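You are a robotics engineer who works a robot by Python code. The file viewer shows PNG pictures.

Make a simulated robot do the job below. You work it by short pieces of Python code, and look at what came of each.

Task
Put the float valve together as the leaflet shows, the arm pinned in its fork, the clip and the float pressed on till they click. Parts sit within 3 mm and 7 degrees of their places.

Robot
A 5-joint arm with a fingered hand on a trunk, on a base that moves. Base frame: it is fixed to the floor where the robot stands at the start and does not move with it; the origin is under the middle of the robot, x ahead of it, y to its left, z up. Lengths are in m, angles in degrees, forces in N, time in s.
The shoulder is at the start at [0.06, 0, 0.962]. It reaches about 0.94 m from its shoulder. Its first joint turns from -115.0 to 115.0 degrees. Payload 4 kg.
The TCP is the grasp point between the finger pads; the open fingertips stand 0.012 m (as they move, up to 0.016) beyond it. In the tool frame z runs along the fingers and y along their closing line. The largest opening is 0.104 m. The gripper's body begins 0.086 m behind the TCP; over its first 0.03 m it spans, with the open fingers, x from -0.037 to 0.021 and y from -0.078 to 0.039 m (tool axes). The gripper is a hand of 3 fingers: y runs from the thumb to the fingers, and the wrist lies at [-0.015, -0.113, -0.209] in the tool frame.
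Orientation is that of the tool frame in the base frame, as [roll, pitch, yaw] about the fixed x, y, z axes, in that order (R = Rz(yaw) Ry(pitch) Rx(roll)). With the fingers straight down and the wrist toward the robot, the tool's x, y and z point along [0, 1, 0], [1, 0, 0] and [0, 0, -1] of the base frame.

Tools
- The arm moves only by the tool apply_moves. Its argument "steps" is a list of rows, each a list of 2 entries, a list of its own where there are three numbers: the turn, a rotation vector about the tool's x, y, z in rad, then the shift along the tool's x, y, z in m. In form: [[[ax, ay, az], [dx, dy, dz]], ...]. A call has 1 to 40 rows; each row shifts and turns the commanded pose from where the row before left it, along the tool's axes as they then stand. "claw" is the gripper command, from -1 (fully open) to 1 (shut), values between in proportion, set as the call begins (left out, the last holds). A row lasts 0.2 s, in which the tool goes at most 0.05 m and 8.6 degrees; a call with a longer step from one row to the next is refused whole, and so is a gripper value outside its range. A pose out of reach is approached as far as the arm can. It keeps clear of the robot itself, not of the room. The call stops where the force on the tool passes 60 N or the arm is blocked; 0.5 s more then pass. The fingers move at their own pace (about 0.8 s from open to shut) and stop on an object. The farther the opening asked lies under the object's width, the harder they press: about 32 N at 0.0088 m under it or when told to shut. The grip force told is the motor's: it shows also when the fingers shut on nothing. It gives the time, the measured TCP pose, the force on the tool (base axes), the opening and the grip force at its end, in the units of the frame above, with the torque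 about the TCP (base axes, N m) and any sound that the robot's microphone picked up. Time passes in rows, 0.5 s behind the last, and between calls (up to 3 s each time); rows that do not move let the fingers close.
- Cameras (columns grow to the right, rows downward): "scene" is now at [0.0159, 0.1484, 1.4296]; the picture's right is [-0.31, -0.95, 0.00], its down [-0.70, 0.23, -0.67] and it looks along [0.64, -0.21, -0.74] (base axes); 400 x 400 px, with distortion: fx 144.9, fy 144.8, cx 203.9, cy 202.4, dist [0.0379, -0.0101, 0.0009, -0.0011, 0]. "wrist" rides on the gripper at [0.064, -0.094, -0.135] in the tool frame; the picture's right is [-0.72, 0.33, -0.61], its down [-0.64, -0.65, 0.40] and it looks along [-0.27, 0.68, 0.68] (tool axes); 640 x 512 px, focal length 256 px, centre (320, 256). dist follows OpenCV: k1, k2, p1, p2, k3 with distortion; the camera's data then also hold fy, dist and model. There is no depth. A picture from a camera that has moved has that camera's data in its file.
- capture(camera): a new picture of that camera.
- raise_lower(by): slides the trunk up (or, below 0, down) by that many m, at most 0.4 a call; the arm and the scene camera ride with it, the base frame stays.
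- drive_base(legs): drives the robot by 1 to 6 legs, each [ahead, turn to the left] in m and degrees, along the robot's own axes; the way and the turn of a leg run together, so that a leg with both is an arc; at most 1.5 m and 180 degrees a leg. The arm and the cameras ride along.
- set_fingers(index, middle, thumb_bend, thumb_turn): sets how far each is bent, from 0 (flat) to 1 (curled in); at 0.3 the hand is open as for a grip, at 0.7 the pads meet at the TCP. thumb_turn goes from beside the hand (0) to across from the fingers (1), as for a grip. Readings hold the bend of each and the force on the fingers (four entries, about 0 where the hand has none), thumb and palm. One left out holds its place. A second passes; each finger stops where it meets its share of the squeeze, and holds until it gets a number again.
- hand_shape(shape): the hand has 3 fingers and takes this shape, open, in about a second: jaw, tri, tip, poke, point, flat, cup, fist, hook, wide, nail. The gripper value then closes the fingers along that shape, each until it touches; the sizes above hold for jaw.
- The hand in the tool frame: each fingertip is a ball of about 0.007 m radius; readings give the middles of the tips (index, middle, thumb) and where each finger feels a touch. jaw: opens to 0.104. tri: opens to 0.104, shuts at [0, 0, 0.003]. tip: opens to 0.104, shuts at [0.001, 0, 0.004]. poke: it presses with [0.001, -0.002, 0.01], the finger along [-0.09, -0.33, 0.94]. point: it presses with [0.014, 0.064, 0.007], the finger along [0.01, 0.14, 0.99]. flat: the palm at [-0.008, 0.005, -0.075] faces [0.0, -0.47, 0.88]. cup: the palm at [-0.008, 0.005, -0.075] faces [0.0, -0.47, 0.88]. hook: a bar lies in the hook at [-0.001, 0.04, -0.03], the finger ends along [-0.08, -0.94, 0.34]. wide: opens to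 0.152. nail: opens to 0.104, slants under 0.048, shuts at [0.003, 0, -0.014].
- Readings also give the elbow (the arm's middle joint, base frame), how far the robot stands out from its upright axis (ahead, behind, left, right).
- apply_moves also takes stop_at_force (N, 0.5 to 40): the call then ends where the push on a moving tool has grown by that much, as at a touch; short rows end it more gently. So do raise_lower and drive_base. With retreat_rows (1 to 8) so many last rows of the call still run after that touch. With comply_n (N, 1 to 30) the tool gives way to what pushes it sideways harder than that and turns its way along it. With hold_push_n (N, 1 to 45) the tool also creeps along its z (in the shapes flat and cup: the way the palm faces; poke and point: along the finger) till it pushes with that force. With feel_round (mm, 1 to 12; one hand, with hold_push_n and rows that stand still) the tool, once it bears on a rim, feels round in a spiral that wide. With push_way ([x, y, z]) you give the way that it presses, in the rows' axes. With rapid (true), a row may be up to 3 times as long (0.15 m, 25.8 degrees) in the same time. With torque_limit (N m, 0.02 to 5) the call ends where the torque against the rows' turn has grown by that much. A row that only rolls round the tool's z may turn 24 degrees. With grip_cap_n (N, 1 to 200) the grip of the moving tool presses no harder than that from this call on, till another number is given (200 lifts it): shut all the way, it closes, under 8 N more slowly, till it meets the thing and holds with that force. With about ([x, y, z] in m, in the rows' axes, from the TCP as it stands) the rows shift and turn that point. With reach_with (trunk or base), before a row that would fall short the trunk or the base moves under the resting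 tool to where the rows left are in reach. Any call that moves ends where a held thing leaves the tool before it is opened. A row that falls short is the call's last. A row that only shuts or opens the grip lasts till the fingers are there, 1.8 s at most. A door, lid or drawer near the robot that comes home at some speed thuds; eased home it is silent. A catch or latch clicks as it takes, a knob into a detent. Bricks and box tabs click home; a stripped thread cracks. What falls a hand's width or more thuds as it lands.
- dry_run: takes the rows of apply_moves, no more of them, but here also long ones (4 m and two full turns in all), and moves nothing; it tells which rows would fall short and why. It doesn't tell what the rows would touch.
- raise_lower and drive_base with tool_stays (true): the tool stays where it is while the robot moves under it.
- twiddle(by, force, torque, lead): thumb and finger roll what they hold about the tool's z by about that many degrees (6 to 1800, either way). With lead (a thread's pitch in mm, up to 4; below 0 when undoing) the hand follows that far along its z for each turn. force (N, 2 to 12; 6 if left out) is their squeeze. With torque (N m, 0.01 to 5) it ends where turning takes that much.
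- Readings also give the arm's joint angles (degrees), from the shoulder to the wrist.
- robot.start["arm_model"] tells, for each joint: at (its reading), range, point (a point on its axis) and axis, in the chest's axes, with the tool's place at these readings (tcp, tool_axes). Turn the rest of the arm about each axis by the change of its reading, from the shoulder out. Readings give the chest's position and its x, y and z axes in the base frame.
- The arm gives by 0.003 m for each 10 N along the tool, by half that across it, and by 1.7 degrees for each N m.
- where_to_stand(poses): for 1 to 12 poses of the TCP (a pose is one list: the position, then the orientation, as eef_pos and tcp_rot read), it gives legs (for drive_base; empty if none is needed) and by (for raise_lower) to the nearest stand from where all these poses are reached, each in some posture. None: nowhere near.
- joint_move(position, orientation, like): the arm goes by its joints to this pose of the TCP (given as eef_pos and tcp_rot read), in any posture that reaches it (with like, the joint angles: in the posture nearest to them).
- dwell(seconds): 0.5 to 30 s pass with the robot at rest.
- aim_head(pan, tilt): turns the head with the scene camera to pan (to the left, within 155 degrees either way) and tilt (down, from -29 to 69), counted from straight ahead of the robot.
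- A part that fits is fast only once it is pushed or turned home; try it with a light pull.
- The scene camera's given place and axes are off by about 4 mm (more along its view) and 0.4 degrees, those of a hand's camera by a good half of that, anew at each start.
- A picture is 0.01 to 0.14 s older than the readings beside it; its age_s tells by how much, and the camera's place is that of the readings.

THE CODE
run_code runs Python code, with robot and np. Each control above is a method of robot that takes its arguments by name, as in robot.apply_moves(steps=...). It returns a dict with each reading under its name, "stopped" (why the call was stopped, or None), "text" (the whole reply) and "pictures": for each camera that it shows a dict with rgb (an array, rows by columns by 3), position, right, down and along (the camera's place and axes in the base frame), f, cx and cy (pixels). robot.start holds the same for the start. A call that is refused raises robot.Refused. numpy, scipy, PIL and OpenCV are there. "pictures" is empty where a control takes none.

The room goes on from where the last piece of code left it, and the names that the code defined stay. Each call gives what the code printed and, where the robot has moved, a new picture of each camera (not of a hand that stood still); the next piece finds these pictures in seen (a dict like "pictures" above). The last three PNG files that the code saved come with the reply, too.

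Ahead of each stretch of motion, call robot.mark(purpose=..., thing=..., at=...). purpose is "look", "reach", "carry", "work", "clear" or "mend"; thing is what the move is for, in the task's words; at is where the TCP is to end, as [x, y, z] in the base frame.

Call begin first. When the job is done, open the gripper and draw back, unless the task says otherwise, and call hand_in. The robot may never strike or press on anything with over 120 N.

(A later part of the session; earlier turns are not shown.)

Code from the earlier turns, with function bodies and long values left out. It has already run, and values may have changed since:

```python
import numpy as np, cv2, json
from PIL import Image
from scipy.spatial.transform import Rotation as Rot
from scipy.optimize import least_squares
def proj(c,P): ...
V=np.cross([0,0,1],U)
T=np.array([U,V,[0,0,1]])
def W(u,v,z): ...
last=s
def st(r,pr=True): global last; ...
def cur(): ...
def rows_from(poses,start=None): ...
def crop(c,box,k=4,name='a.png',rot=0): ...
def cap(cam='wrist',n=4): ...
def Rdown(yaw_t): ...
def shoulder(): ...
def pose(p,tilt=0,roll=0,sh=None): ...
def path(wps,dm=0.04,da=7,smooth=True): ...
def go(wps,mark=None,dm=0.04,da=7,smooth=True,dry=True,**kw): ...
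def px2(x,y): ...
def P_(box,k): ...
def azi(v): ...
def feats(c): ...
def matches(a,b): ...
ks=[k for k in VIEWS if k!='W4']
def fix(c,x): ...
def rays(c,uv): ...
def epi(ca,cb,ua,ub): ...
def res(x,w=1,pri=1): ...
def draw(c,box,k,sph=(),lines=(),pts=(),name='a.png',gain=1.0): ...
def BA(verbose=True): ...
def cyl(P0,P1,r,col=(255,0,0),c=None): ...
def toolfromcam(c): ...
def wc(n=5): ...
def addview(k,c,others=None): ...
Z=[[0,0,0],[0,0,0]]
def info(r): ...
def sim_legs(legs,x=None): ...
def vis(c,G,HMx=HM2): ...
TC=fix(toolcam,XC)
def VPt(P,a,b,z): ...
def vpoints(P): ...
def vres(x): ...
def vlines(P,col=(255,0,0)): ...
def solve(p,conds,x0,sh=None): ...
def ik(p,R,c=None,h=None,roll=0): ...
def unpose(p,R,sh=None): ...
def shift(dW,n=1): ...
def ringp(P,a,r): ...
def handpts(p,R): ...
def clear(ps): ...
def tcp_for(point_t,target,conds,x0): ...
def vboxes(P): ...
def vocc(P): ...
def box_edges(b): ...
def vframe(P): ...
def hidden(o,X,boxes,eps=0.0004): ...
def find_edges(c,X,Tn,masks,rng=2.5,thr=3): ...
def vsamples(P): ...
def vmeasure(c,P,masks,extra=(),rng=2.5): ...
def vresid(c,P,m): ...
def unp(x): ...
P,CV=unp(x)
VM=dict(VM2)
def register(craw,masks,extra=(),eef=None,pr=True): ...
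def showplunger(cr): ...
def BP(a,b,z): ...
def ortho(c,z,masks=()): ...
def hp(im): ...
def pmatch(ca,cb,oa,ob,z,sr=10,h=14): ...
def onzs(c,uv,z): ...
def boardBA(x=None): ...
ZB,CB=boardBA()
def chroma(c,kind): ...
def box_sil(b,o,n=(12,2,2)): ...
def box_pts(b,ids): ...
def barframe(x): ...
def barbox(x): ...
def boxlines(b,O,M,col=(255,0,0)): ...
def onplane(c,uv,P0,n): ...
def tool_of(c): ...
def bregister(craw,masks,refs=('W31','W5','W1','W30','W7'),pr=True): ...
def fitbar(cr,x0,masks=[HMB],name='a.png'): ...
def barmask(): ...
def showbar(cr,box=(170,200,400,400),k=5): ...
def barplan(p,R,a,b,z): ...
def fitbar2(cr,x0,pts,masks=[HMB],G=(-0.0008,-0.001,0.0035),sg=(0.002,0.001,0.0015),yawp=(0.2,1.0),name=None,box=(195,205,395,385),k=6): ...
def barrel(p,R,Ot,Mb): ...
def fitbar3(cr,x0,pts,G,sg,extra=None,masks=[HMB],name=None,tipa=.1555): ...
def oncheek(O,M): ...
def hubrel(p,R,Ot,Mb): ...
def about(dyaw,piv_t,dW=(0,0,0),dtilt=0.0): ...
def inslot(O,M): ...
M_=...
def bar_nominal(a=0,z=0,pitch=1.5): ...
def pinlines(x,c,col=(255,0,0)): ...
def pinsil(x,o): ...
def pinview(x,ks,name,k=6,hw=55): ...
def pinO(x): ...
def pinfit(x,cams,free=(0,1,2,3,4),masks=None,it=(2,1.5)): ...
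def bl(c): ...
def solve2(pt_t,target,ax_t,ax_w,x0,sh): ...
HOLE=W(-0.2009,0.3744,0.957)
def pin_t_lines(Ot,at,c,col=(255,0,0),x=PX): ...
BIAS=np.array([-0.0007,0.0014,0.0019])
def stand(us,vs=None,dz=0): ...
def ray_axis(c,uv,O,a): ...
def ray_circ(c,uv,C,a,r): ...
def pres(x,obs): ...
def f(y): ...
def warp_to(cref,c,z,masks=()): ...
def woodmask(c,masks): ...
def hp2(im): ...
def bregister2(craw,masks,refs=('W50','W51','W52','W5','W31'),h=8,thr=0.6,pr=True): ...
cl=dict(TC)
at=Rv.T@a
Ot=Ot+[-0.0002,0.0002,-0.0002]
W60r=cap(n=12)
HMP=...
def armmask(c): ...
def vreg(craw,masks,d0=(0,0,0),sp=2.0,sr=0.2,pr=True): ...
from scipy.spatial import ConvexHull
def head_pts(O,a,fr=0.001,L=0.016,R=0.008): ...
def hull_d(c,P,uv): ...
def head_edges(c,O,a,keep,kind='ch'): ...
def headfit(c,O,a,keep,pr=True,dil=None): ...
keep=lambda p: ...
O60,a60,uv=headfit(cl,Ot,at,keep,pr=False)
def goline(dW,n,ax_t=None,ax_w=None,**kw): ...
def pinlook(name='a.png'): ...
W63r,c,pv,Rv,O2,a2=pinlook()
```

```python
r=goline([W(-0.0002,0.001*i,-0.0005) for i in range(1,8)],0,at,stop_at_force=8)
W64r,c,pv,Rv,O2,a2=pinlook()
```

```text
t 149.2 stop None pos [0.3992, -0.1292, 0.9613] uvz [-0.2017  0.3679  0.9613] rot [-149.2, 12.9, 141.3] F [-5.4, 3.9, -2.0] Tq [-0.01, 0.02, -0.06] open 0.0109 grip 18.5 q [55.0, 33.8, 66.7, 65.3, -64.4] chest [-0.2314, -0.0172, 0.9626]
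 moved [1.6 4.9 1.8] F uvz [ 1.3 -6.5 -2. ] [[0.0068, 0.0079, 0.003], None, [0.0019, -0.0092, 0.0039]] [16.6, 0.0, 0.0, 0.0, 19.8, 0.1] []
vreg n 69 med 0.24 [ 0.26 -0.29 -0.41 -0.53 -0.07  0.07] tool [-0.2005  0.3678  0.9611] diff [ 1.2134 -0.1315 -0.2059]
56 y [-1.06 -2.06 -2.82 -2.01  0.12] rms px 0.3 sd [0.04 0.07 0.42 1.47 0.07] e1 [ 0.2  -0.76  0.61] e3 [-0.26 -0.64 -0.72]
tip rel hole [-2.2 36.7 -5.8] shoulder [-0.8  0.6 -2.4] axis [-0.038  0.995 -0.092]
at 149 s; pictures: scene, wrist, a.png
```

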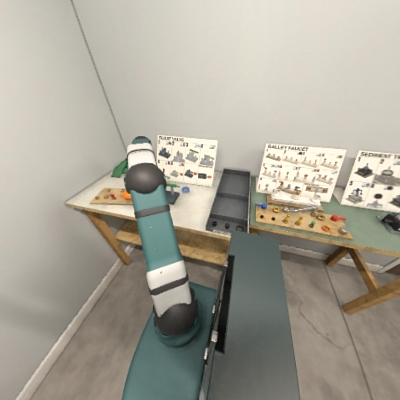

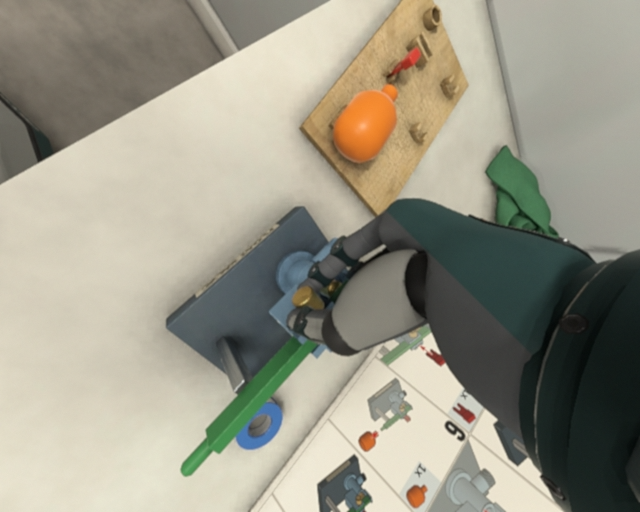

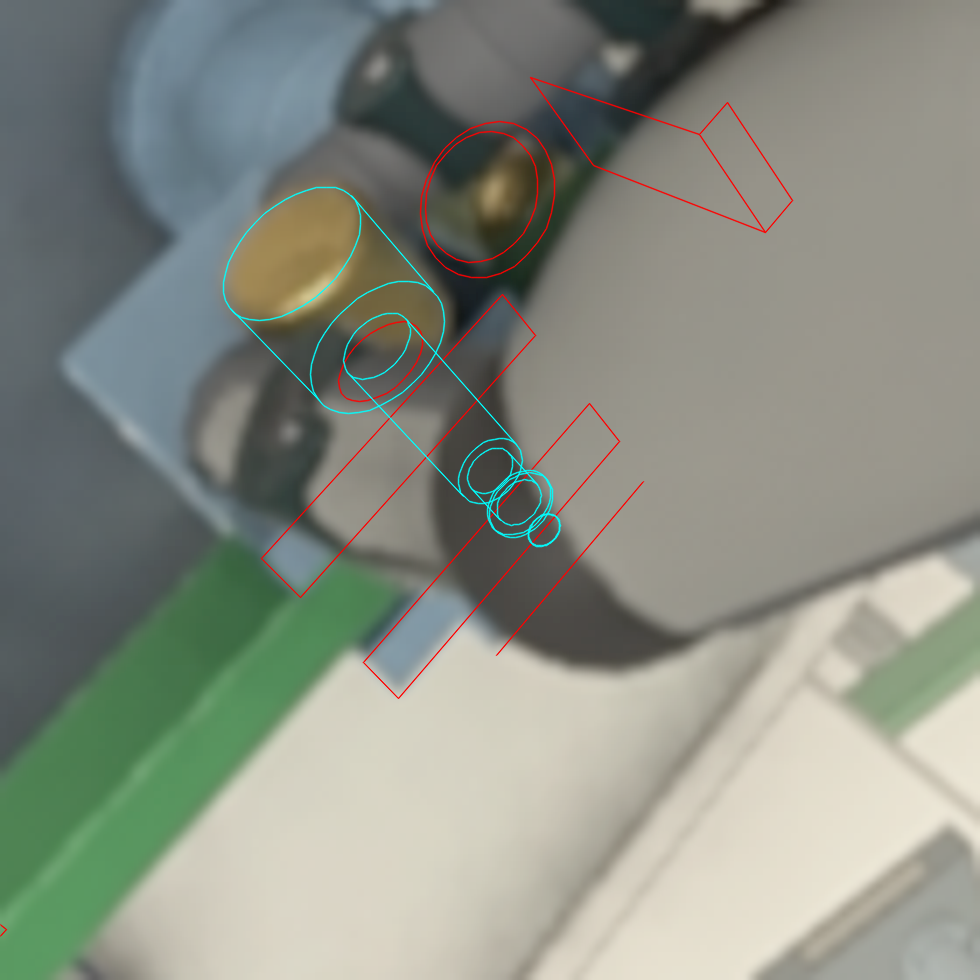

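```python
print(last['fingertips'])
p0,R0=cur();t0,r0,_=unpose(p0,R0)
pe=p0-R0[:,2]*0.03+W(0.025,-0.012,0.018)
robot.mark(purpose='clear',thing='pin',at=pe.tolist())
ps=path([(p0-R0[:,2]*0.022,t0,r0),(pe,t0+5,r0+10)],0.014,5)
r=st(robot.apply_moves(steps=[Z,Z]+rows_from(ps),claw=0.2));print(r['fingertips'])
W65r=cap(n=8);crop(W65r,(0,0,640,512),2,'a.png')
```

```text
[[0.0071, 0.0114, 0.0048], [-0.009, -0.0031, -0.0592], [0.0027, -0.0122, 0.0029]]
t 152.8 stop None pos [0.3809, -0.1233, 1.0045] uvz [-0.1924  0.3511  1.0045] rot [-154.5, 15.5, 130.3] F [0.1, -0.3, 0.2] Tq [0.01, -0.01, 0.02] open 0.0399 grip 0.1 q [55.2, 26.0, 72.1, 62.7, -54.4] chest [-0.2309, -0.0175, 0.9626]
[[-0.0002, 0.0282, 0.0044], [-0.0093, -0.0035, -0.0473], [-0.0003, -0.0286, 0.003]]
at 153 s; pictures: scene, wrist, a.png
```

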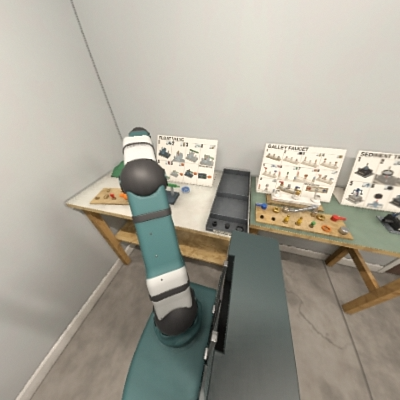

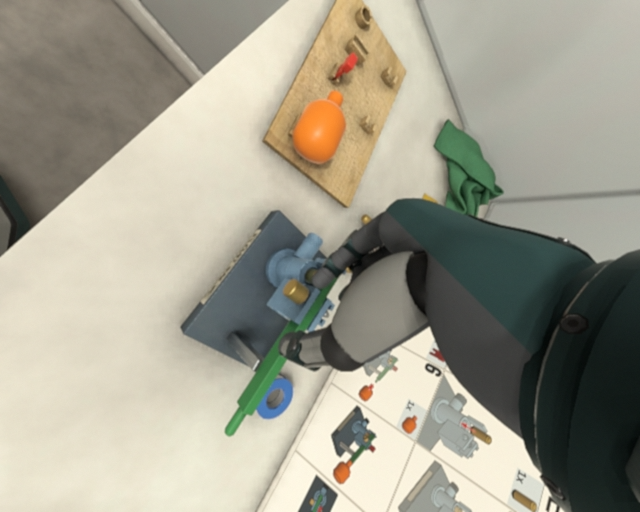

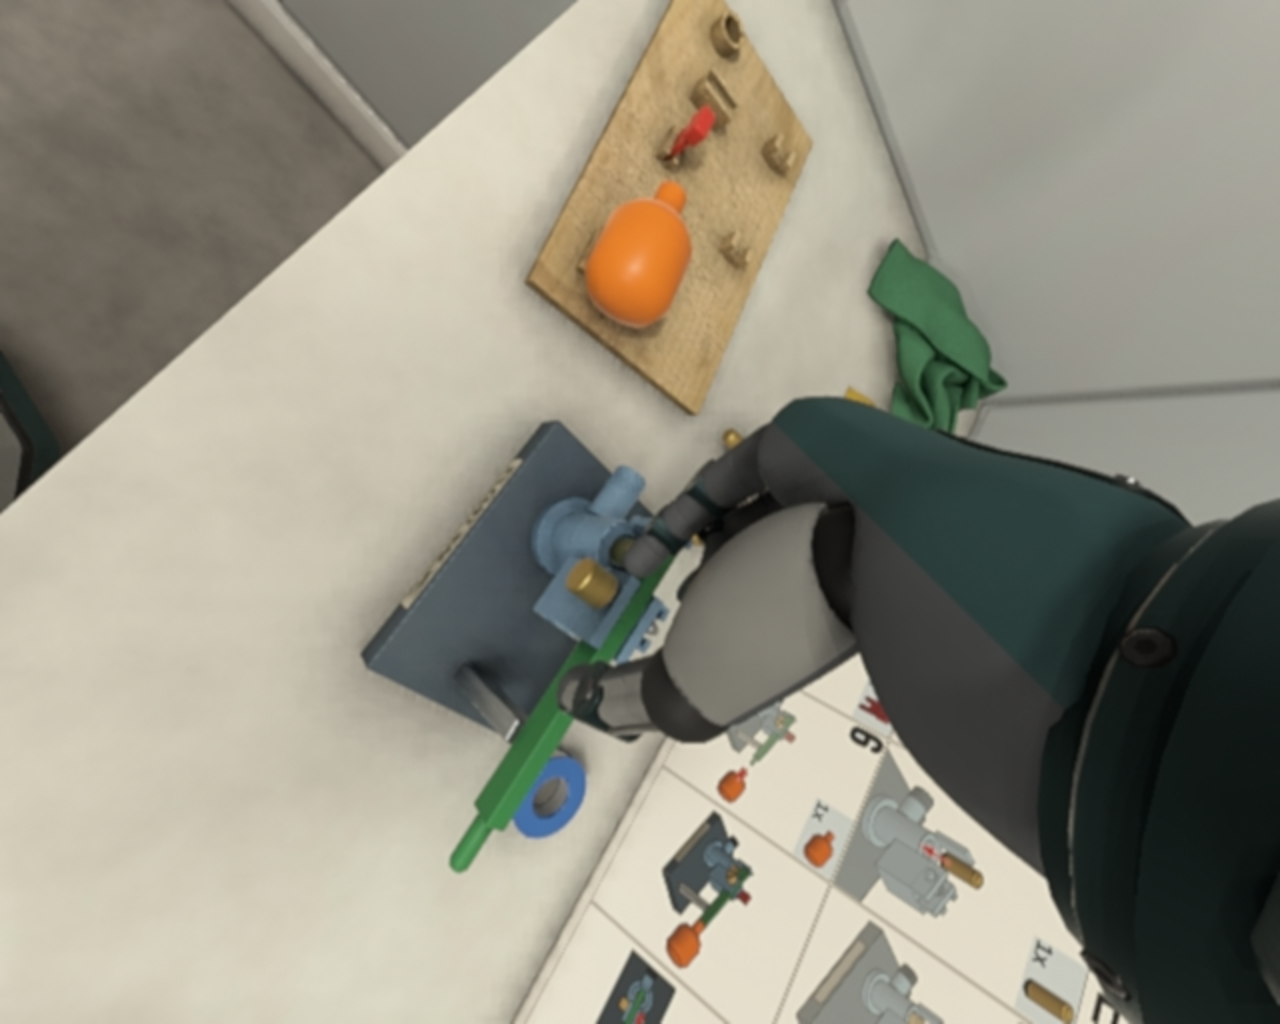

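```python
HM65=np.array([[278,345],[290,330],[328,324],[336,295],[340,285],[316,290],[308,278],[335,245],[385,205],[400,195],[640,200],[640,512],[540,512],[505,410],[430,327],[350,372],[315,372],[284,360]],np.float32)
hm=np.array([[282,290],[292,278],[310,290],[308,300],[298,305]],np.float32)
c,pv,Rv=vreg(W65r,[HM65,hm]+armmask(W65r));CV['W65']=c
y=np.zeros(3);Oh=HOLE.copy()
for it in range(2):
    uv=head_edges(c,HOLE+W(y[0],y[1],0)*1e-3+W(0,0,-0.0005),V,lambda p:True)
    r=least_squares(lambda y:(hull_d(c,head_pts(HOLE+W(y[0],y[1],0)*1e-3+W(0,0,-0.0005),V),uv)-y[2])/0.15,y,loss='soft_l1');y=r.x
print(len(uv),y)
draw(c,(265,265,345,345),12,lines=vlines(VM)+pin_t_lines(HOLE+W(y[0],y[1],-0.5)*1e-3,V,c,(0,255,255)),name='a.png',gain=1.3);draw(c,(265,265,345,345),12,name='b.png',gain=1.3);
```

```text
vreg n 82 med 0.23 [ 1.07 -2.02  0.39 -0.75 -0.35 -0.07] tool [-0.1927  0.3505  1.0052] diff [-0.2215 -0.5644  0.7262]
75 [-0.4559 -1.4443  0.1469]
at 153 s; pictures: a.png, b.png
```

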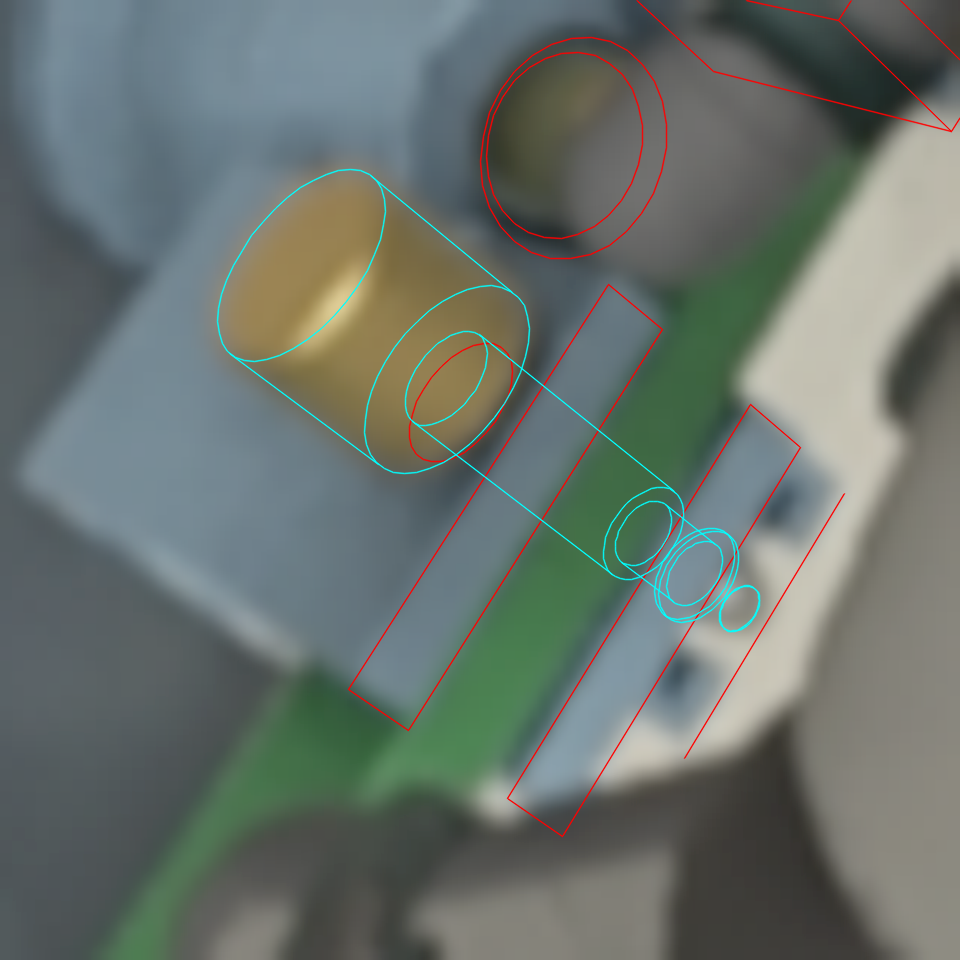

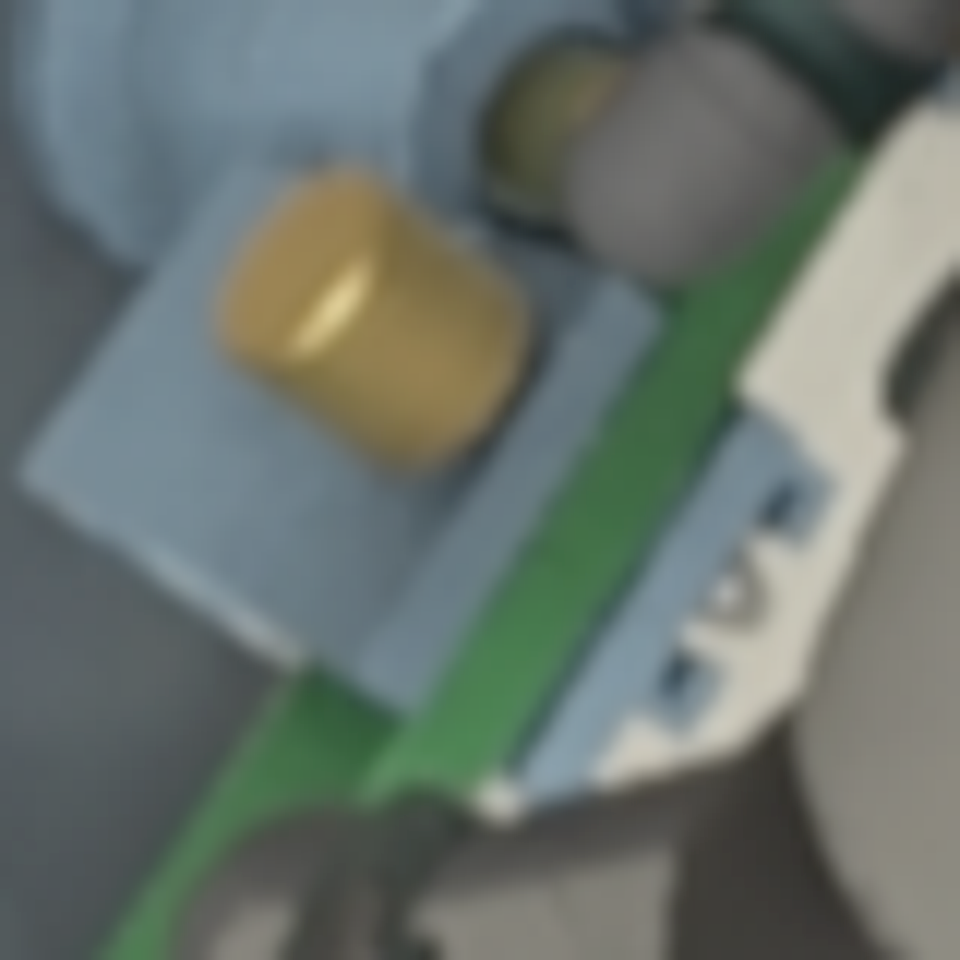

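```python
p0,R0=cur();t0,r0,_=unpose(p0,R0);print(t0,r0,(T@R0).round(2))
PH=W(-0.2013,0.3744-0.0015-0.016,0.9565);THT=np.array([0,-0.004,0.003])+BIAS
pA=PH-V*0.0135-R0@THT;print(T@pA)
x=solve(pA,lambda Q:Rot.from_matrix(Q.T@R0).as_rotvec(),[t0,r0])
r=go([(pA+W(0.002,-0.002,0.022),x[0],x[1]),(pA,x[0],x[1])],mark=('reach','pin'),dm=0.014,claw=0.95)
robot.mark(purpose='work',thing='pin',at=(pA+V*0.008).tolist())
r=st(robot.apply_moves(steps=shift(V*0.012,8),stop_at_force=5));print(T@np.array(r['ft_force']),r.get('touch'),r['finger forces'],r['fingertips'])
W66r=cap(n=8);c,pv,Rv=vreg(W66r,[HMP,np.array([[290,295],[330,280],[330,320],[290,325]],np.float32)]+armmask(W66r))
draw(c,(265,265,385,385),8,lines=vlines(VM)+pin_t_lines(HOLE+W(-0.45,0,-0.5)*1e-3,V,c,(0,255,255)),name='a.png',gain=1.3);
```

```text
-17.784393833992905 -54.386109363888295 [[-0.05 -0.9   0.44]
 [-0.96  0.16  0.22]
 [-0.27 -0.41 -0.87]]
[-0.2058  0.3421  0.9595]
t 154.1 stop None pos [0.3824, -0.1081, 0.9594] uvz [-0.204   0.341   0.9594] rot [-154.9, 15.3, 130.2] F [0.6, -0.6, -0.8] Tq [-0.01, 0.03, -0.01] open 0.0034 grip 0.0 q [53.8, 26.8, 78.3, 55.7, -53.0] chest [-0.2312, -0.0174, 0.9626]
 rows 4 err mm [ 1.9 -1.  -0.1] deg [-0.  -0.   0.2]
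t 156.2 stop None pos [0.3903, -0.1145, 0.9598] uvz [-0.2053  0.3511  0.9598] rot [-154.8, 15.3, 130.3] F [-1.7, 2.5, -1.2] Tq [0.03, 0.01, 0.02] open 0.002 grip 0.1 q [54.3, 28.4, 75.7, 56.7, -53.5] chest [-0.2312, -0.0172, 0.9626]
[-0.479 -2.985 -1.2  ] [[-0.0046, 0.0054, 0.0054], None, [-0.0061, -0.0079, 0.0047]] [1.7, 0.1, 0.0, 0.0, 1.2, 0.0] [[0.0007, 0.0087, 0.004], [-0.0093, -0.0035, -0.0473], [0.0013, -0.0091, 0.0028]]
vreg n 74 med 0.23 [-0.42 -0.09 -0.4  -0.38  0.01  0.  ] tool [-0.2044  0.3521  0.9592] diff [ 0.9681  0.9528 -0.5738]
at 156 s; pictures: scene, wrist, a.png
```

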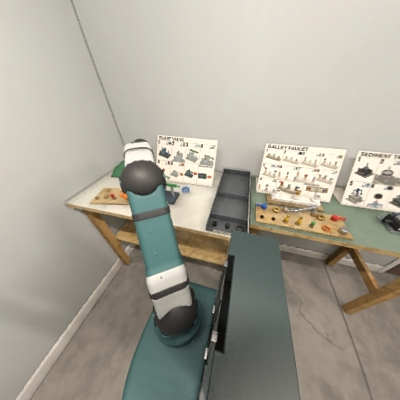

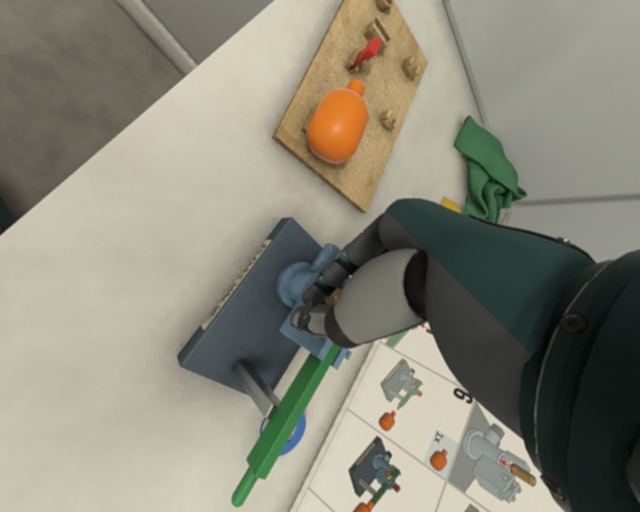

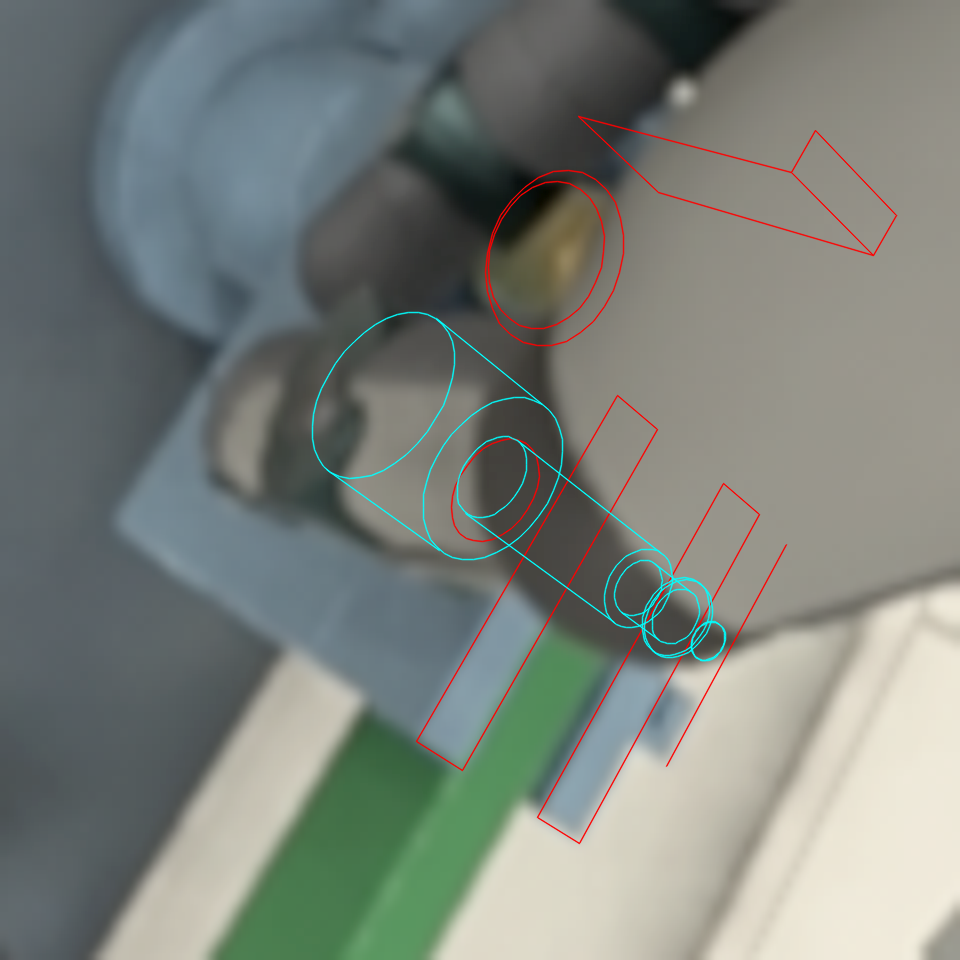

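```python
r=st(robot.apply_moves(steps=shift(V*0.003,2),stop_at_force=4));print(T@np.array(r['ft_force']),r.get('touch'),r['finger forces'],r['fingertips'])
p0,R0=cur();t0,r0,_=unpose(p0,R0)
r=go([(p0+W(0.002,-0.012,0.006),t0,r0),(p0+W(0.03,-0.002,0.047),t0+3,r0+6)],mark=('clear','pin'),dm=0.014,claw=0.3)
W67r=cap(n=8);crop(W67r,(200,200,420,420),4,'a.png')
```

```text
t 157.4 stop stopped in row 2: the force on the tool changed by as much as was asked; the commanded pose now lies on the row's line, as far along as the tool got pos [0.3905, -0.1148, 0.959] uvz [-0.2053  0.3515  0.959 ] rot [-154.7, 15.1, 130.1] F [-3.9, 3.0, 0.6] Tq [0.0, 0.03, -0.03] open 0.0049 grip 8.8 q [54.3, 28.7, 75.4, 56.9, -53.4] chest [-0.2314, -0.0172, 0.9626]
[ 0.7781 -4.8585  0.6   ] None [0.0, 0.0, 0.0, 0.0, 0.0, 0.0] [[0.0014, 0.0049, 0.0026], [-0.0087, -0.0041, -0.0502], [0.0015, -0.0057, 0.0019]]
t 159.1 stop None pos [0.3675, -0.1361, 1.0064] uvz [-0.1739  0.3512  1.0064] rot [-158.5, 16.3, 120.9] F [0.0, 0.3, 0.4] Tq [0.01, 0.0, -0.03] open 0.0347 grip 0.0 q [57.1, 22.4, 77.5, 57.8, -47.7] chest [-0.231, -0.0174, 0.9626]
 rows 6 err mm [1.3 1.7 0.4] deg [-0.2 -0.3  0. ]
at 159 s; pictures: scene, wrist, a.png
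```

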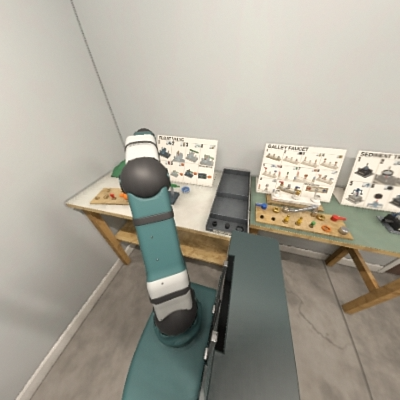

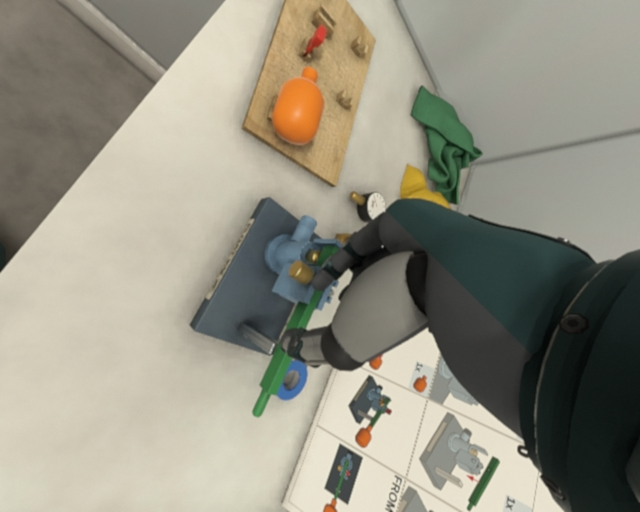

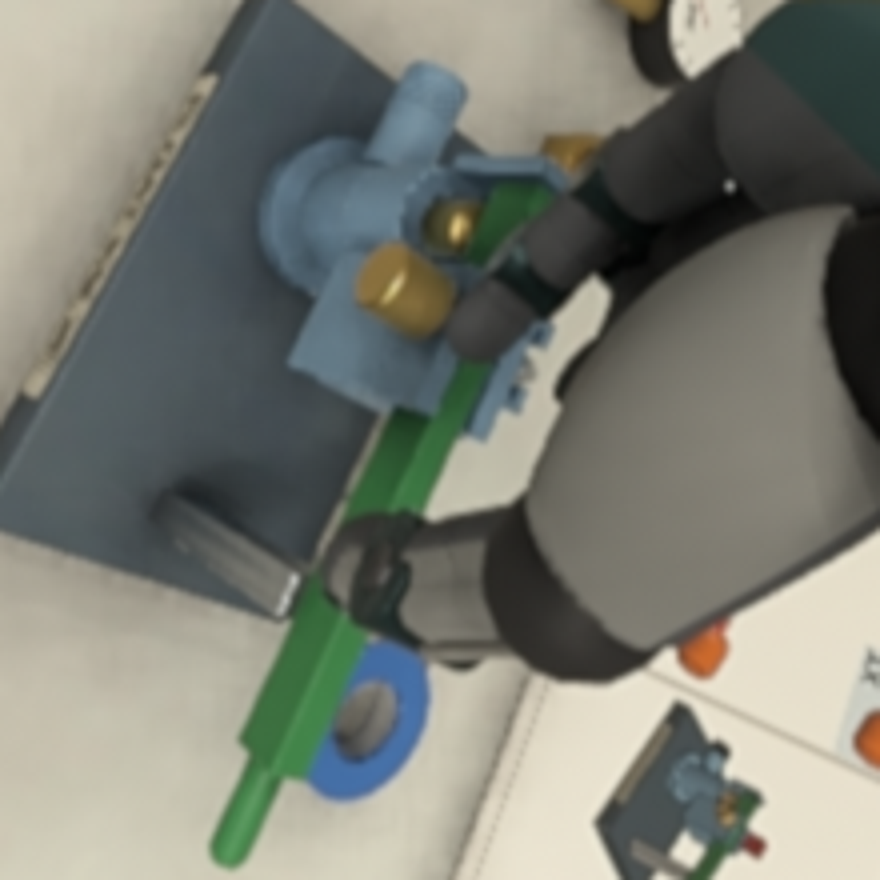

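```python
HM67=np.array([[279,345],[290,327],[328,322],[338,295],[340,283],[320,292],[310,282],[316,268],[335,245],[385,205],[400,195],[640,200],[640,512],[540,512],[505,410],[430,327],[350,372],[315,369],[284,358]],np.float32)
hm=np.array([[288,270],[297,260],[315,270],[312,283],[302,285]],np.float32)
c,pv,Rv=vreg(W67r,[HM67,hm]+armmask(W67r));CV['W67']=c
y=np.zeros(3)
for it in range(2):
    uv=head_edges(c,HOLE+W(y[0],y[1],0)*1e-3+W(0,0,-0.0005),V,lambda p:not(p[0]>307 and p[1]<268))
    r=least_squares(lambda y:(hull_d(c,head_pts(HOLE+W(y[0],y[1],0)*1e-3+W(0,0,-0.0005),V),uv)-y[2])/0.15,y,loss='soft_l1');y=r.x
print(len(uv),y)
draw(c,(270,245,350,325),12,lines=vlines(VM)+pin_t_lines(HOLE+W(y[0],y[1],-0.5)*1e-3,V,c,(0,255,255)),name='a.png',gain=1.3)
CLT=W(-0.473,0.286,0.88);ims=[]
for k in ['W50','W52','W57','W31','W32','W5','W6','W7','W30']:
    m=proj(CB[k],CLT)[0].astype(int);x0=int(np.clip(m[0]-40,0,560));y0=int(np.clip(m[1]-40,0,432));print(k,x0,y0);ims.append(draw(CB[k],(x0,y0,x0+80,y0+80),6,name=None,gain=1.2))
Image.fromarray(np.vstack([np.hstack(ims[i:i+3]) for i in (0,3,6)])).save('b.png')
```

```text
vreg n 86 med 0.14 [ 0.43 -0.06 -0.05 -0.35 -0.02 -0.3 ] tool [-0.1742  0.3506  1.0067] diff [-0.257  -0.5762  0.2625]
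69 [-0.4876 -0.9913  0.0742]
W50 219 353
W52 246 349
W57 246 344
W31 189 394
W32 232 406
W5 173 265
W6 252 432
W7 284 432
W30 17 376
at 159 s; pictures: a.png, b.png
```

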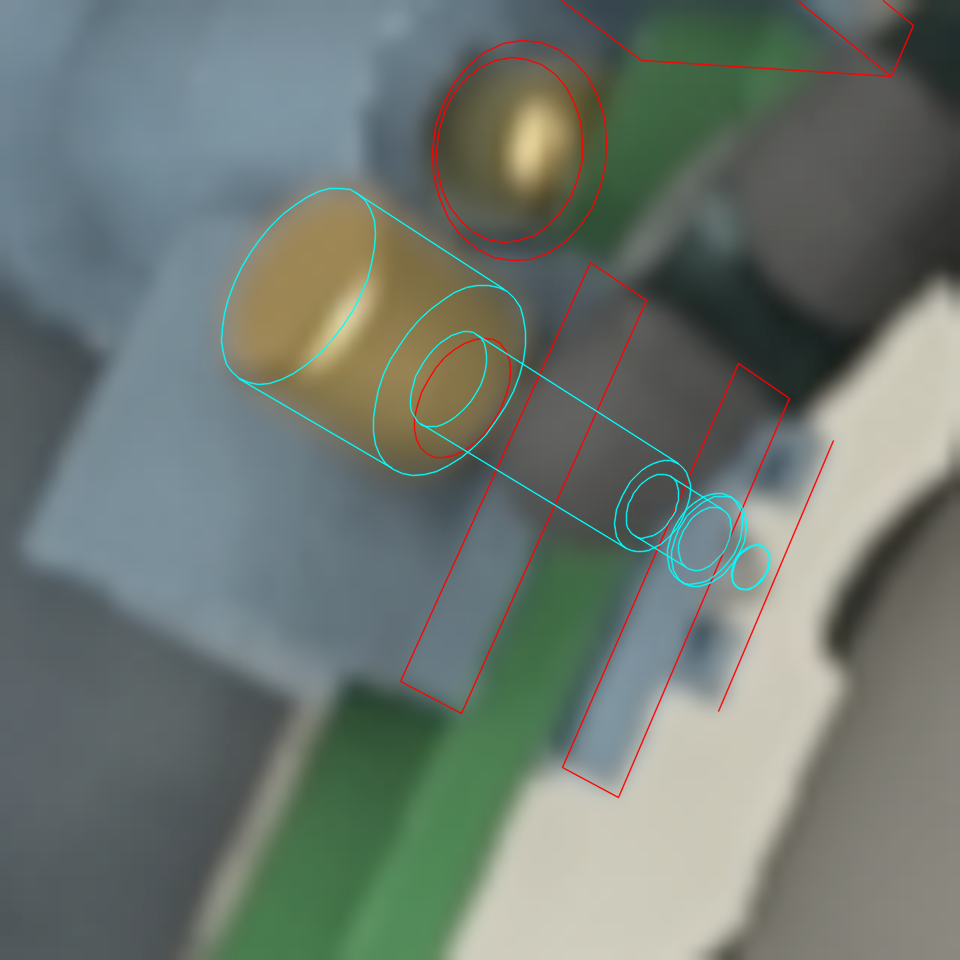

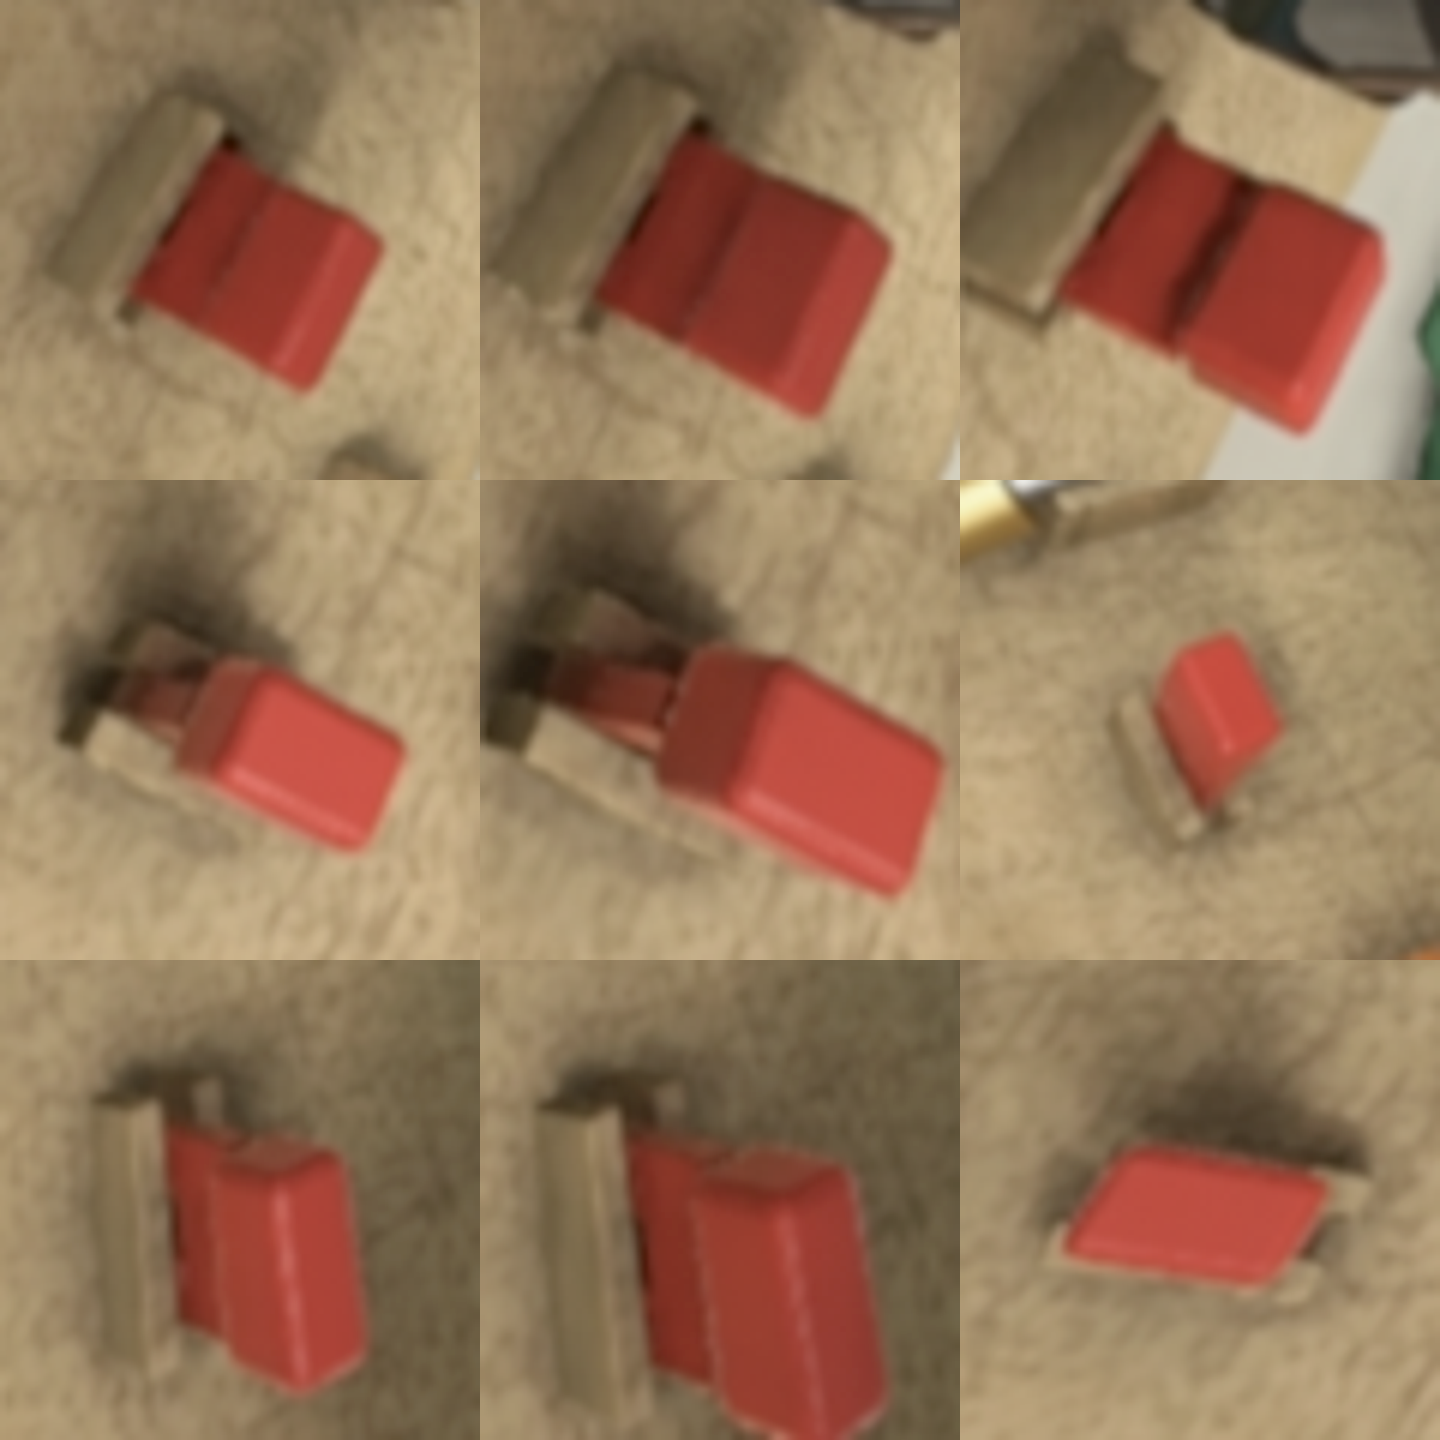

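```python
from skimage import measure
def redpts(c,ctr,hw=45):
    f=c['rgb'].astype(float);g=f[...,0]-1.25*f[...,1]
    gg=g/(f[...,0]+f[...,1]+20);x0=int(np.clip(ctr[0]-hw,0,640-2*hw));y0=int(np.clip(ctr[1]-hw,0,512-2*hw));sub=gg[y0:y0+2*hw,x0:x0+2*hw]
    cs=[q for q in measure.find_contours(sub,0.16) if len(q)>15];P=np.vstack(cs)[:,::-1]+[x0+.5,y0+.5];return P
def rbox(C,M,hs,fr):
    s=np.array([[i,j,k] for i in(-1,1) for j in(-1,1) for k in(-1,1)],float);P=[]
    dirs=np.array([[1,0,0],[0,1,0],[0,0,1],[1,1,0],[1,0,1],[0,1,1],[1,1,1],[2.4,1,0],[1,2.4,0],[2.4,0,1],[1,0,2.4],[0,2.4,1],[0,1,2.4]],float);dirs/=np.linalg.norm(dirs,axis=1)[:,None]
    for q in s: P.append(q*(np.array(hs)-fr)+q*dirs*fr)
    return C+np.vstack(P)@M.T
def clip_parts(C,M,g):
    """C: top centre; M columns: width, thickness, up; g: w,t,h,pw,pt,pl,pb"""
    return [rbox(C-M[:,2]*g[2]/2,M,[g[0]/2,g[1]/2,g[2]/2],0.0012),rbox(C-M[:,2]*(g[2]-0.002+g[5])/2+M[:,1]*g[6],M,[g[3]/2,g[4]/2,(g[5]-g[2]+0.002)/2],0.0004)]
def clip_d(c,parts,uv): return np.min([hull_d(c,P,uv) for P in parts],0)
def CM(y): return T.T@Rot.from_euler('ZYX',y,degrees=True).as_matrix()
ks=['W50','W52','W57','W56','W31','W32','W5','W6','W7','W30','W1','W9']
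EP={k:redpts(CB[k],proj(CB[k],CLT)[0],38) for k in ks}
y=np.r_[-473,286,897,12.4,0,0,18.5,9.5,12,18,4,37,0,0.0]
def unpack(y): return W(*y[:3])*1e-3,CM(y[3:6]),y[6:13]*1e-3
for it,thr in enumerate((4,2.5,1.2,1)):
    C_,M_,g_=unpack(y);sel={k:EP[k][np.abs(clip_d(CB[k],clip_parts(C_,M_,g_),EP[k])-y[13])<thr] for k in ks}
    def f(y):
        C_,M_,g_=unpack(y);pr=clip_parts(C_,M_,g_);return np.r_[np.concatenate([(clip_d(CB[k],pr,sel[k])-y[13])/0.3 for k in ks]),(y[11]-(y[2]-ZB*1e3))/0.1]
    r=least_squares(f,y,loss='cauchy',f_scale=1.5);y=r.x
print(y.round(2),np.median(np.abs(r.fun))*.3);CLY=y.copy();C_,M_,g_=unpack(y)
def hull_lines(c,P):
    q=proj(c,P);v=ConvexHull(q).vertices;return list(P[np.r_[v,v[0]]])
ims=[]
for k in ks[:9]:
    m=proj(CB[k],CLT)[0].astype(int);x0=int(np.clip(m[0]-40,0,560));y0=int(np.clip(m[1]-40,0,432));ims.append(draw(CB[k],(x0,y0,x0+80,y0+80),5,lines=[(hull_lines(CB[k],P),(0,255,255)) for P in clip_parts(C_,M_,g_)],name=None,gain=1.2))
Image.fromarray(np.vstack([np.hstack(ims[i:i+3]) for i in (0,3,6)])).save('b.png')
```

```text
Traceback (most recent call last):
  File "code142", line 1, in <module>
    from skimage import measure
ModuleNotFoundError: No module named 'skimage'
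at 159 s; pictures: none, as the robot has not moved
```

```python
def contour_pts(g,lev,x0,y0,up=4,minlen=40):
    G=cv2.resize(g.astype(np.float32),None,fx=up,fy=up,interpolation=cv2.INTER_CUBIC);cs=cv2.findContours((G>lev).astype(np.uint8),cv2.RETR_LIST,cv2.CHAIN_APPROX_NONE)[0]
    P=np.vstack([q.reshape(-1,2)[::up] for q in cs if len(q)>minlen]).astype(float);ok=(P.min(1)>2)&(P[:,0]<G.shape[1]-3)&(P[:,1]<G.shape[0]-3);return (P[ok]+.5)/up+[x0,y0]
def redpts(c,ctr,hw=45):
    f=c['rgb'].astype(float);gg=(f[...,0]-1.25*f[...,1])/(f[...,0]+f[...,1]+20);x0=int(np.clip(ctr[0]-hw,0,640-2*hw));y0=int(np.clip(ctr[1]-hw,0,512-2*hw))
    return contour_pts(gg[y0:y0+2*hw,x0:x0+2*hw],0.16,x0,y0)
def rbox(C,M,hs,fr):
    s=np.array([[i,j,k] for i in(-1,1) for j in(-1,1) for k in(-1,1)],float);P=[]
    dirs=np.array([[1,0,0],[0,1,0],[0,0,1],[1,1,0],[1,0,1],[0,1,1],[1,1,1],[2.4,1,0],[1,2.4,0],[2.4,0,1],[1,0,2.4],[0,2.4,1],[0,1,2.4]],float);dirs/=np.linalg.norm(dirs,axis=1)[:,None]
    for q in s: P.append(q*(np.array(hs)-fr)+q*dirs*fr)
    return C+np.vstack(P)@M.T
def clip_parts(C,M,g):
    return [rbox(C-M[:,2]*g[2]/2,M,[g[0]/2,g[1]/2,g[2]/2],0.0012),rbox(C-M[:,2]*(g[2]-0.002+g[5])/2+M[:,1]*g[6],M,[g[3]/2,g[4]/2,(g[5]-g[2]+0.002)/2],0.0004)]
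def clip_d(c,parts,uv): return np.min([hull_d(c,P,uv) for P in parts],0)
def CM(y): return T.T@Rot.from_euler('ZYX',y,degrees=True).as_matrix()
ks=['W50','W52','W57','W56','W31','W32','W5','W6','W7','W30','W1','W9']
EP={k:redpts(CB[k],proj(CB[k],CLT)[0],38) for k in ks}
y=np.r_[-473,286,897,12.4,0,0,18.5,9.5,12,18,4,37,0,0.0]
def unpack(y): return W(*y[:3])*1e-3,CM(y[3:6]),y[6:13]*1e-3
for it,thr in enumerate((4,2.5,1.2,1)):
    C_,M_,g_=unpack(y);sel={k:EP[k][np.abs(clip_d(CB[k],clip_parts(C_,M_,g_),EP[k])-y[13])<thr] for k in ks}
    def f(y):
        C_,M_,g_=unpack(y);pr=clip_parts(C_,M_,g_);return np.r_[np.concatenate([(clip_d(CB[k],pr,sel[k])-y[13])/0.3 for k in ks]),(y[11]-(y[2]-ZB*1e3))/0.1]
    r=least_squares(f,y,loss='cauchy',f_scale=1.5);y=r.x
print(y.round(2),np.median(np.abs(r.fun))*.3);CLY=y.copy();C_,M_,g_=unpack(y)
def hull_lines(c,P):
    q=proj(c,P);v=ConvexHull(q).vertices;return list(P[np.r_[v,v[0]]])
ims=[]
for k in ks[:9]:
    m=proj(CB[k],CLT)[0].astype(int);x0=int(np.clip(m[0]-40,0,560));y0=int(np.clip(m[1]-40,0,432));ims.append(draw(CB[k],(x0,y0,x0+80,y0+80),5,lines=[(hull_lines(CB[k],P),(0,255,255)) for P in clip_parts(C_,M_,g_)],name=None,gain=1.2))
Image.fromarray(np.vstack([np.hstack(ims[i:i+3]) for i in (0,3,6)])).save('b.png')
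ims=[]
for k,c in [('W3',CV['W3']),('W10',CV['W10']),('W11',CV['W11']),('W4',CV['W4'])]:
    m=proj(c,VPt(VM,0,0.015,0.96))[0].astype(int);x0=int(np.clip(m[0]-35,0,570));y0=int(np.clip(m[1]-35,0,442));print(k,x0,y0,(T@c['position']).round(3));ims.append(draw(c,(x0,y0,x0+70,y0+70),9,name=None,gain=1.2))
Image.fromarray(np.vstack([np.hstack(ims[:2]),np.hstack(ims[2:])])).save('a.png')
```

```text
[-471.16  284.91  896.9    12.07   -0.21    2.3    16.75    9.55   12.62   16.72    4.1    32.5    -0.62    0.1 ] 0.27800244835517984
W3 141 302 [-0.199  0.345  1.138]
W10 67 319 [-0.182  0.38   1.181]
W11 102 136 [-0.091  0.365  1.259]
W4 277 354 [-0.264  0.284  1.13 ]
at 159 s; pictures: b.png, a.png
```

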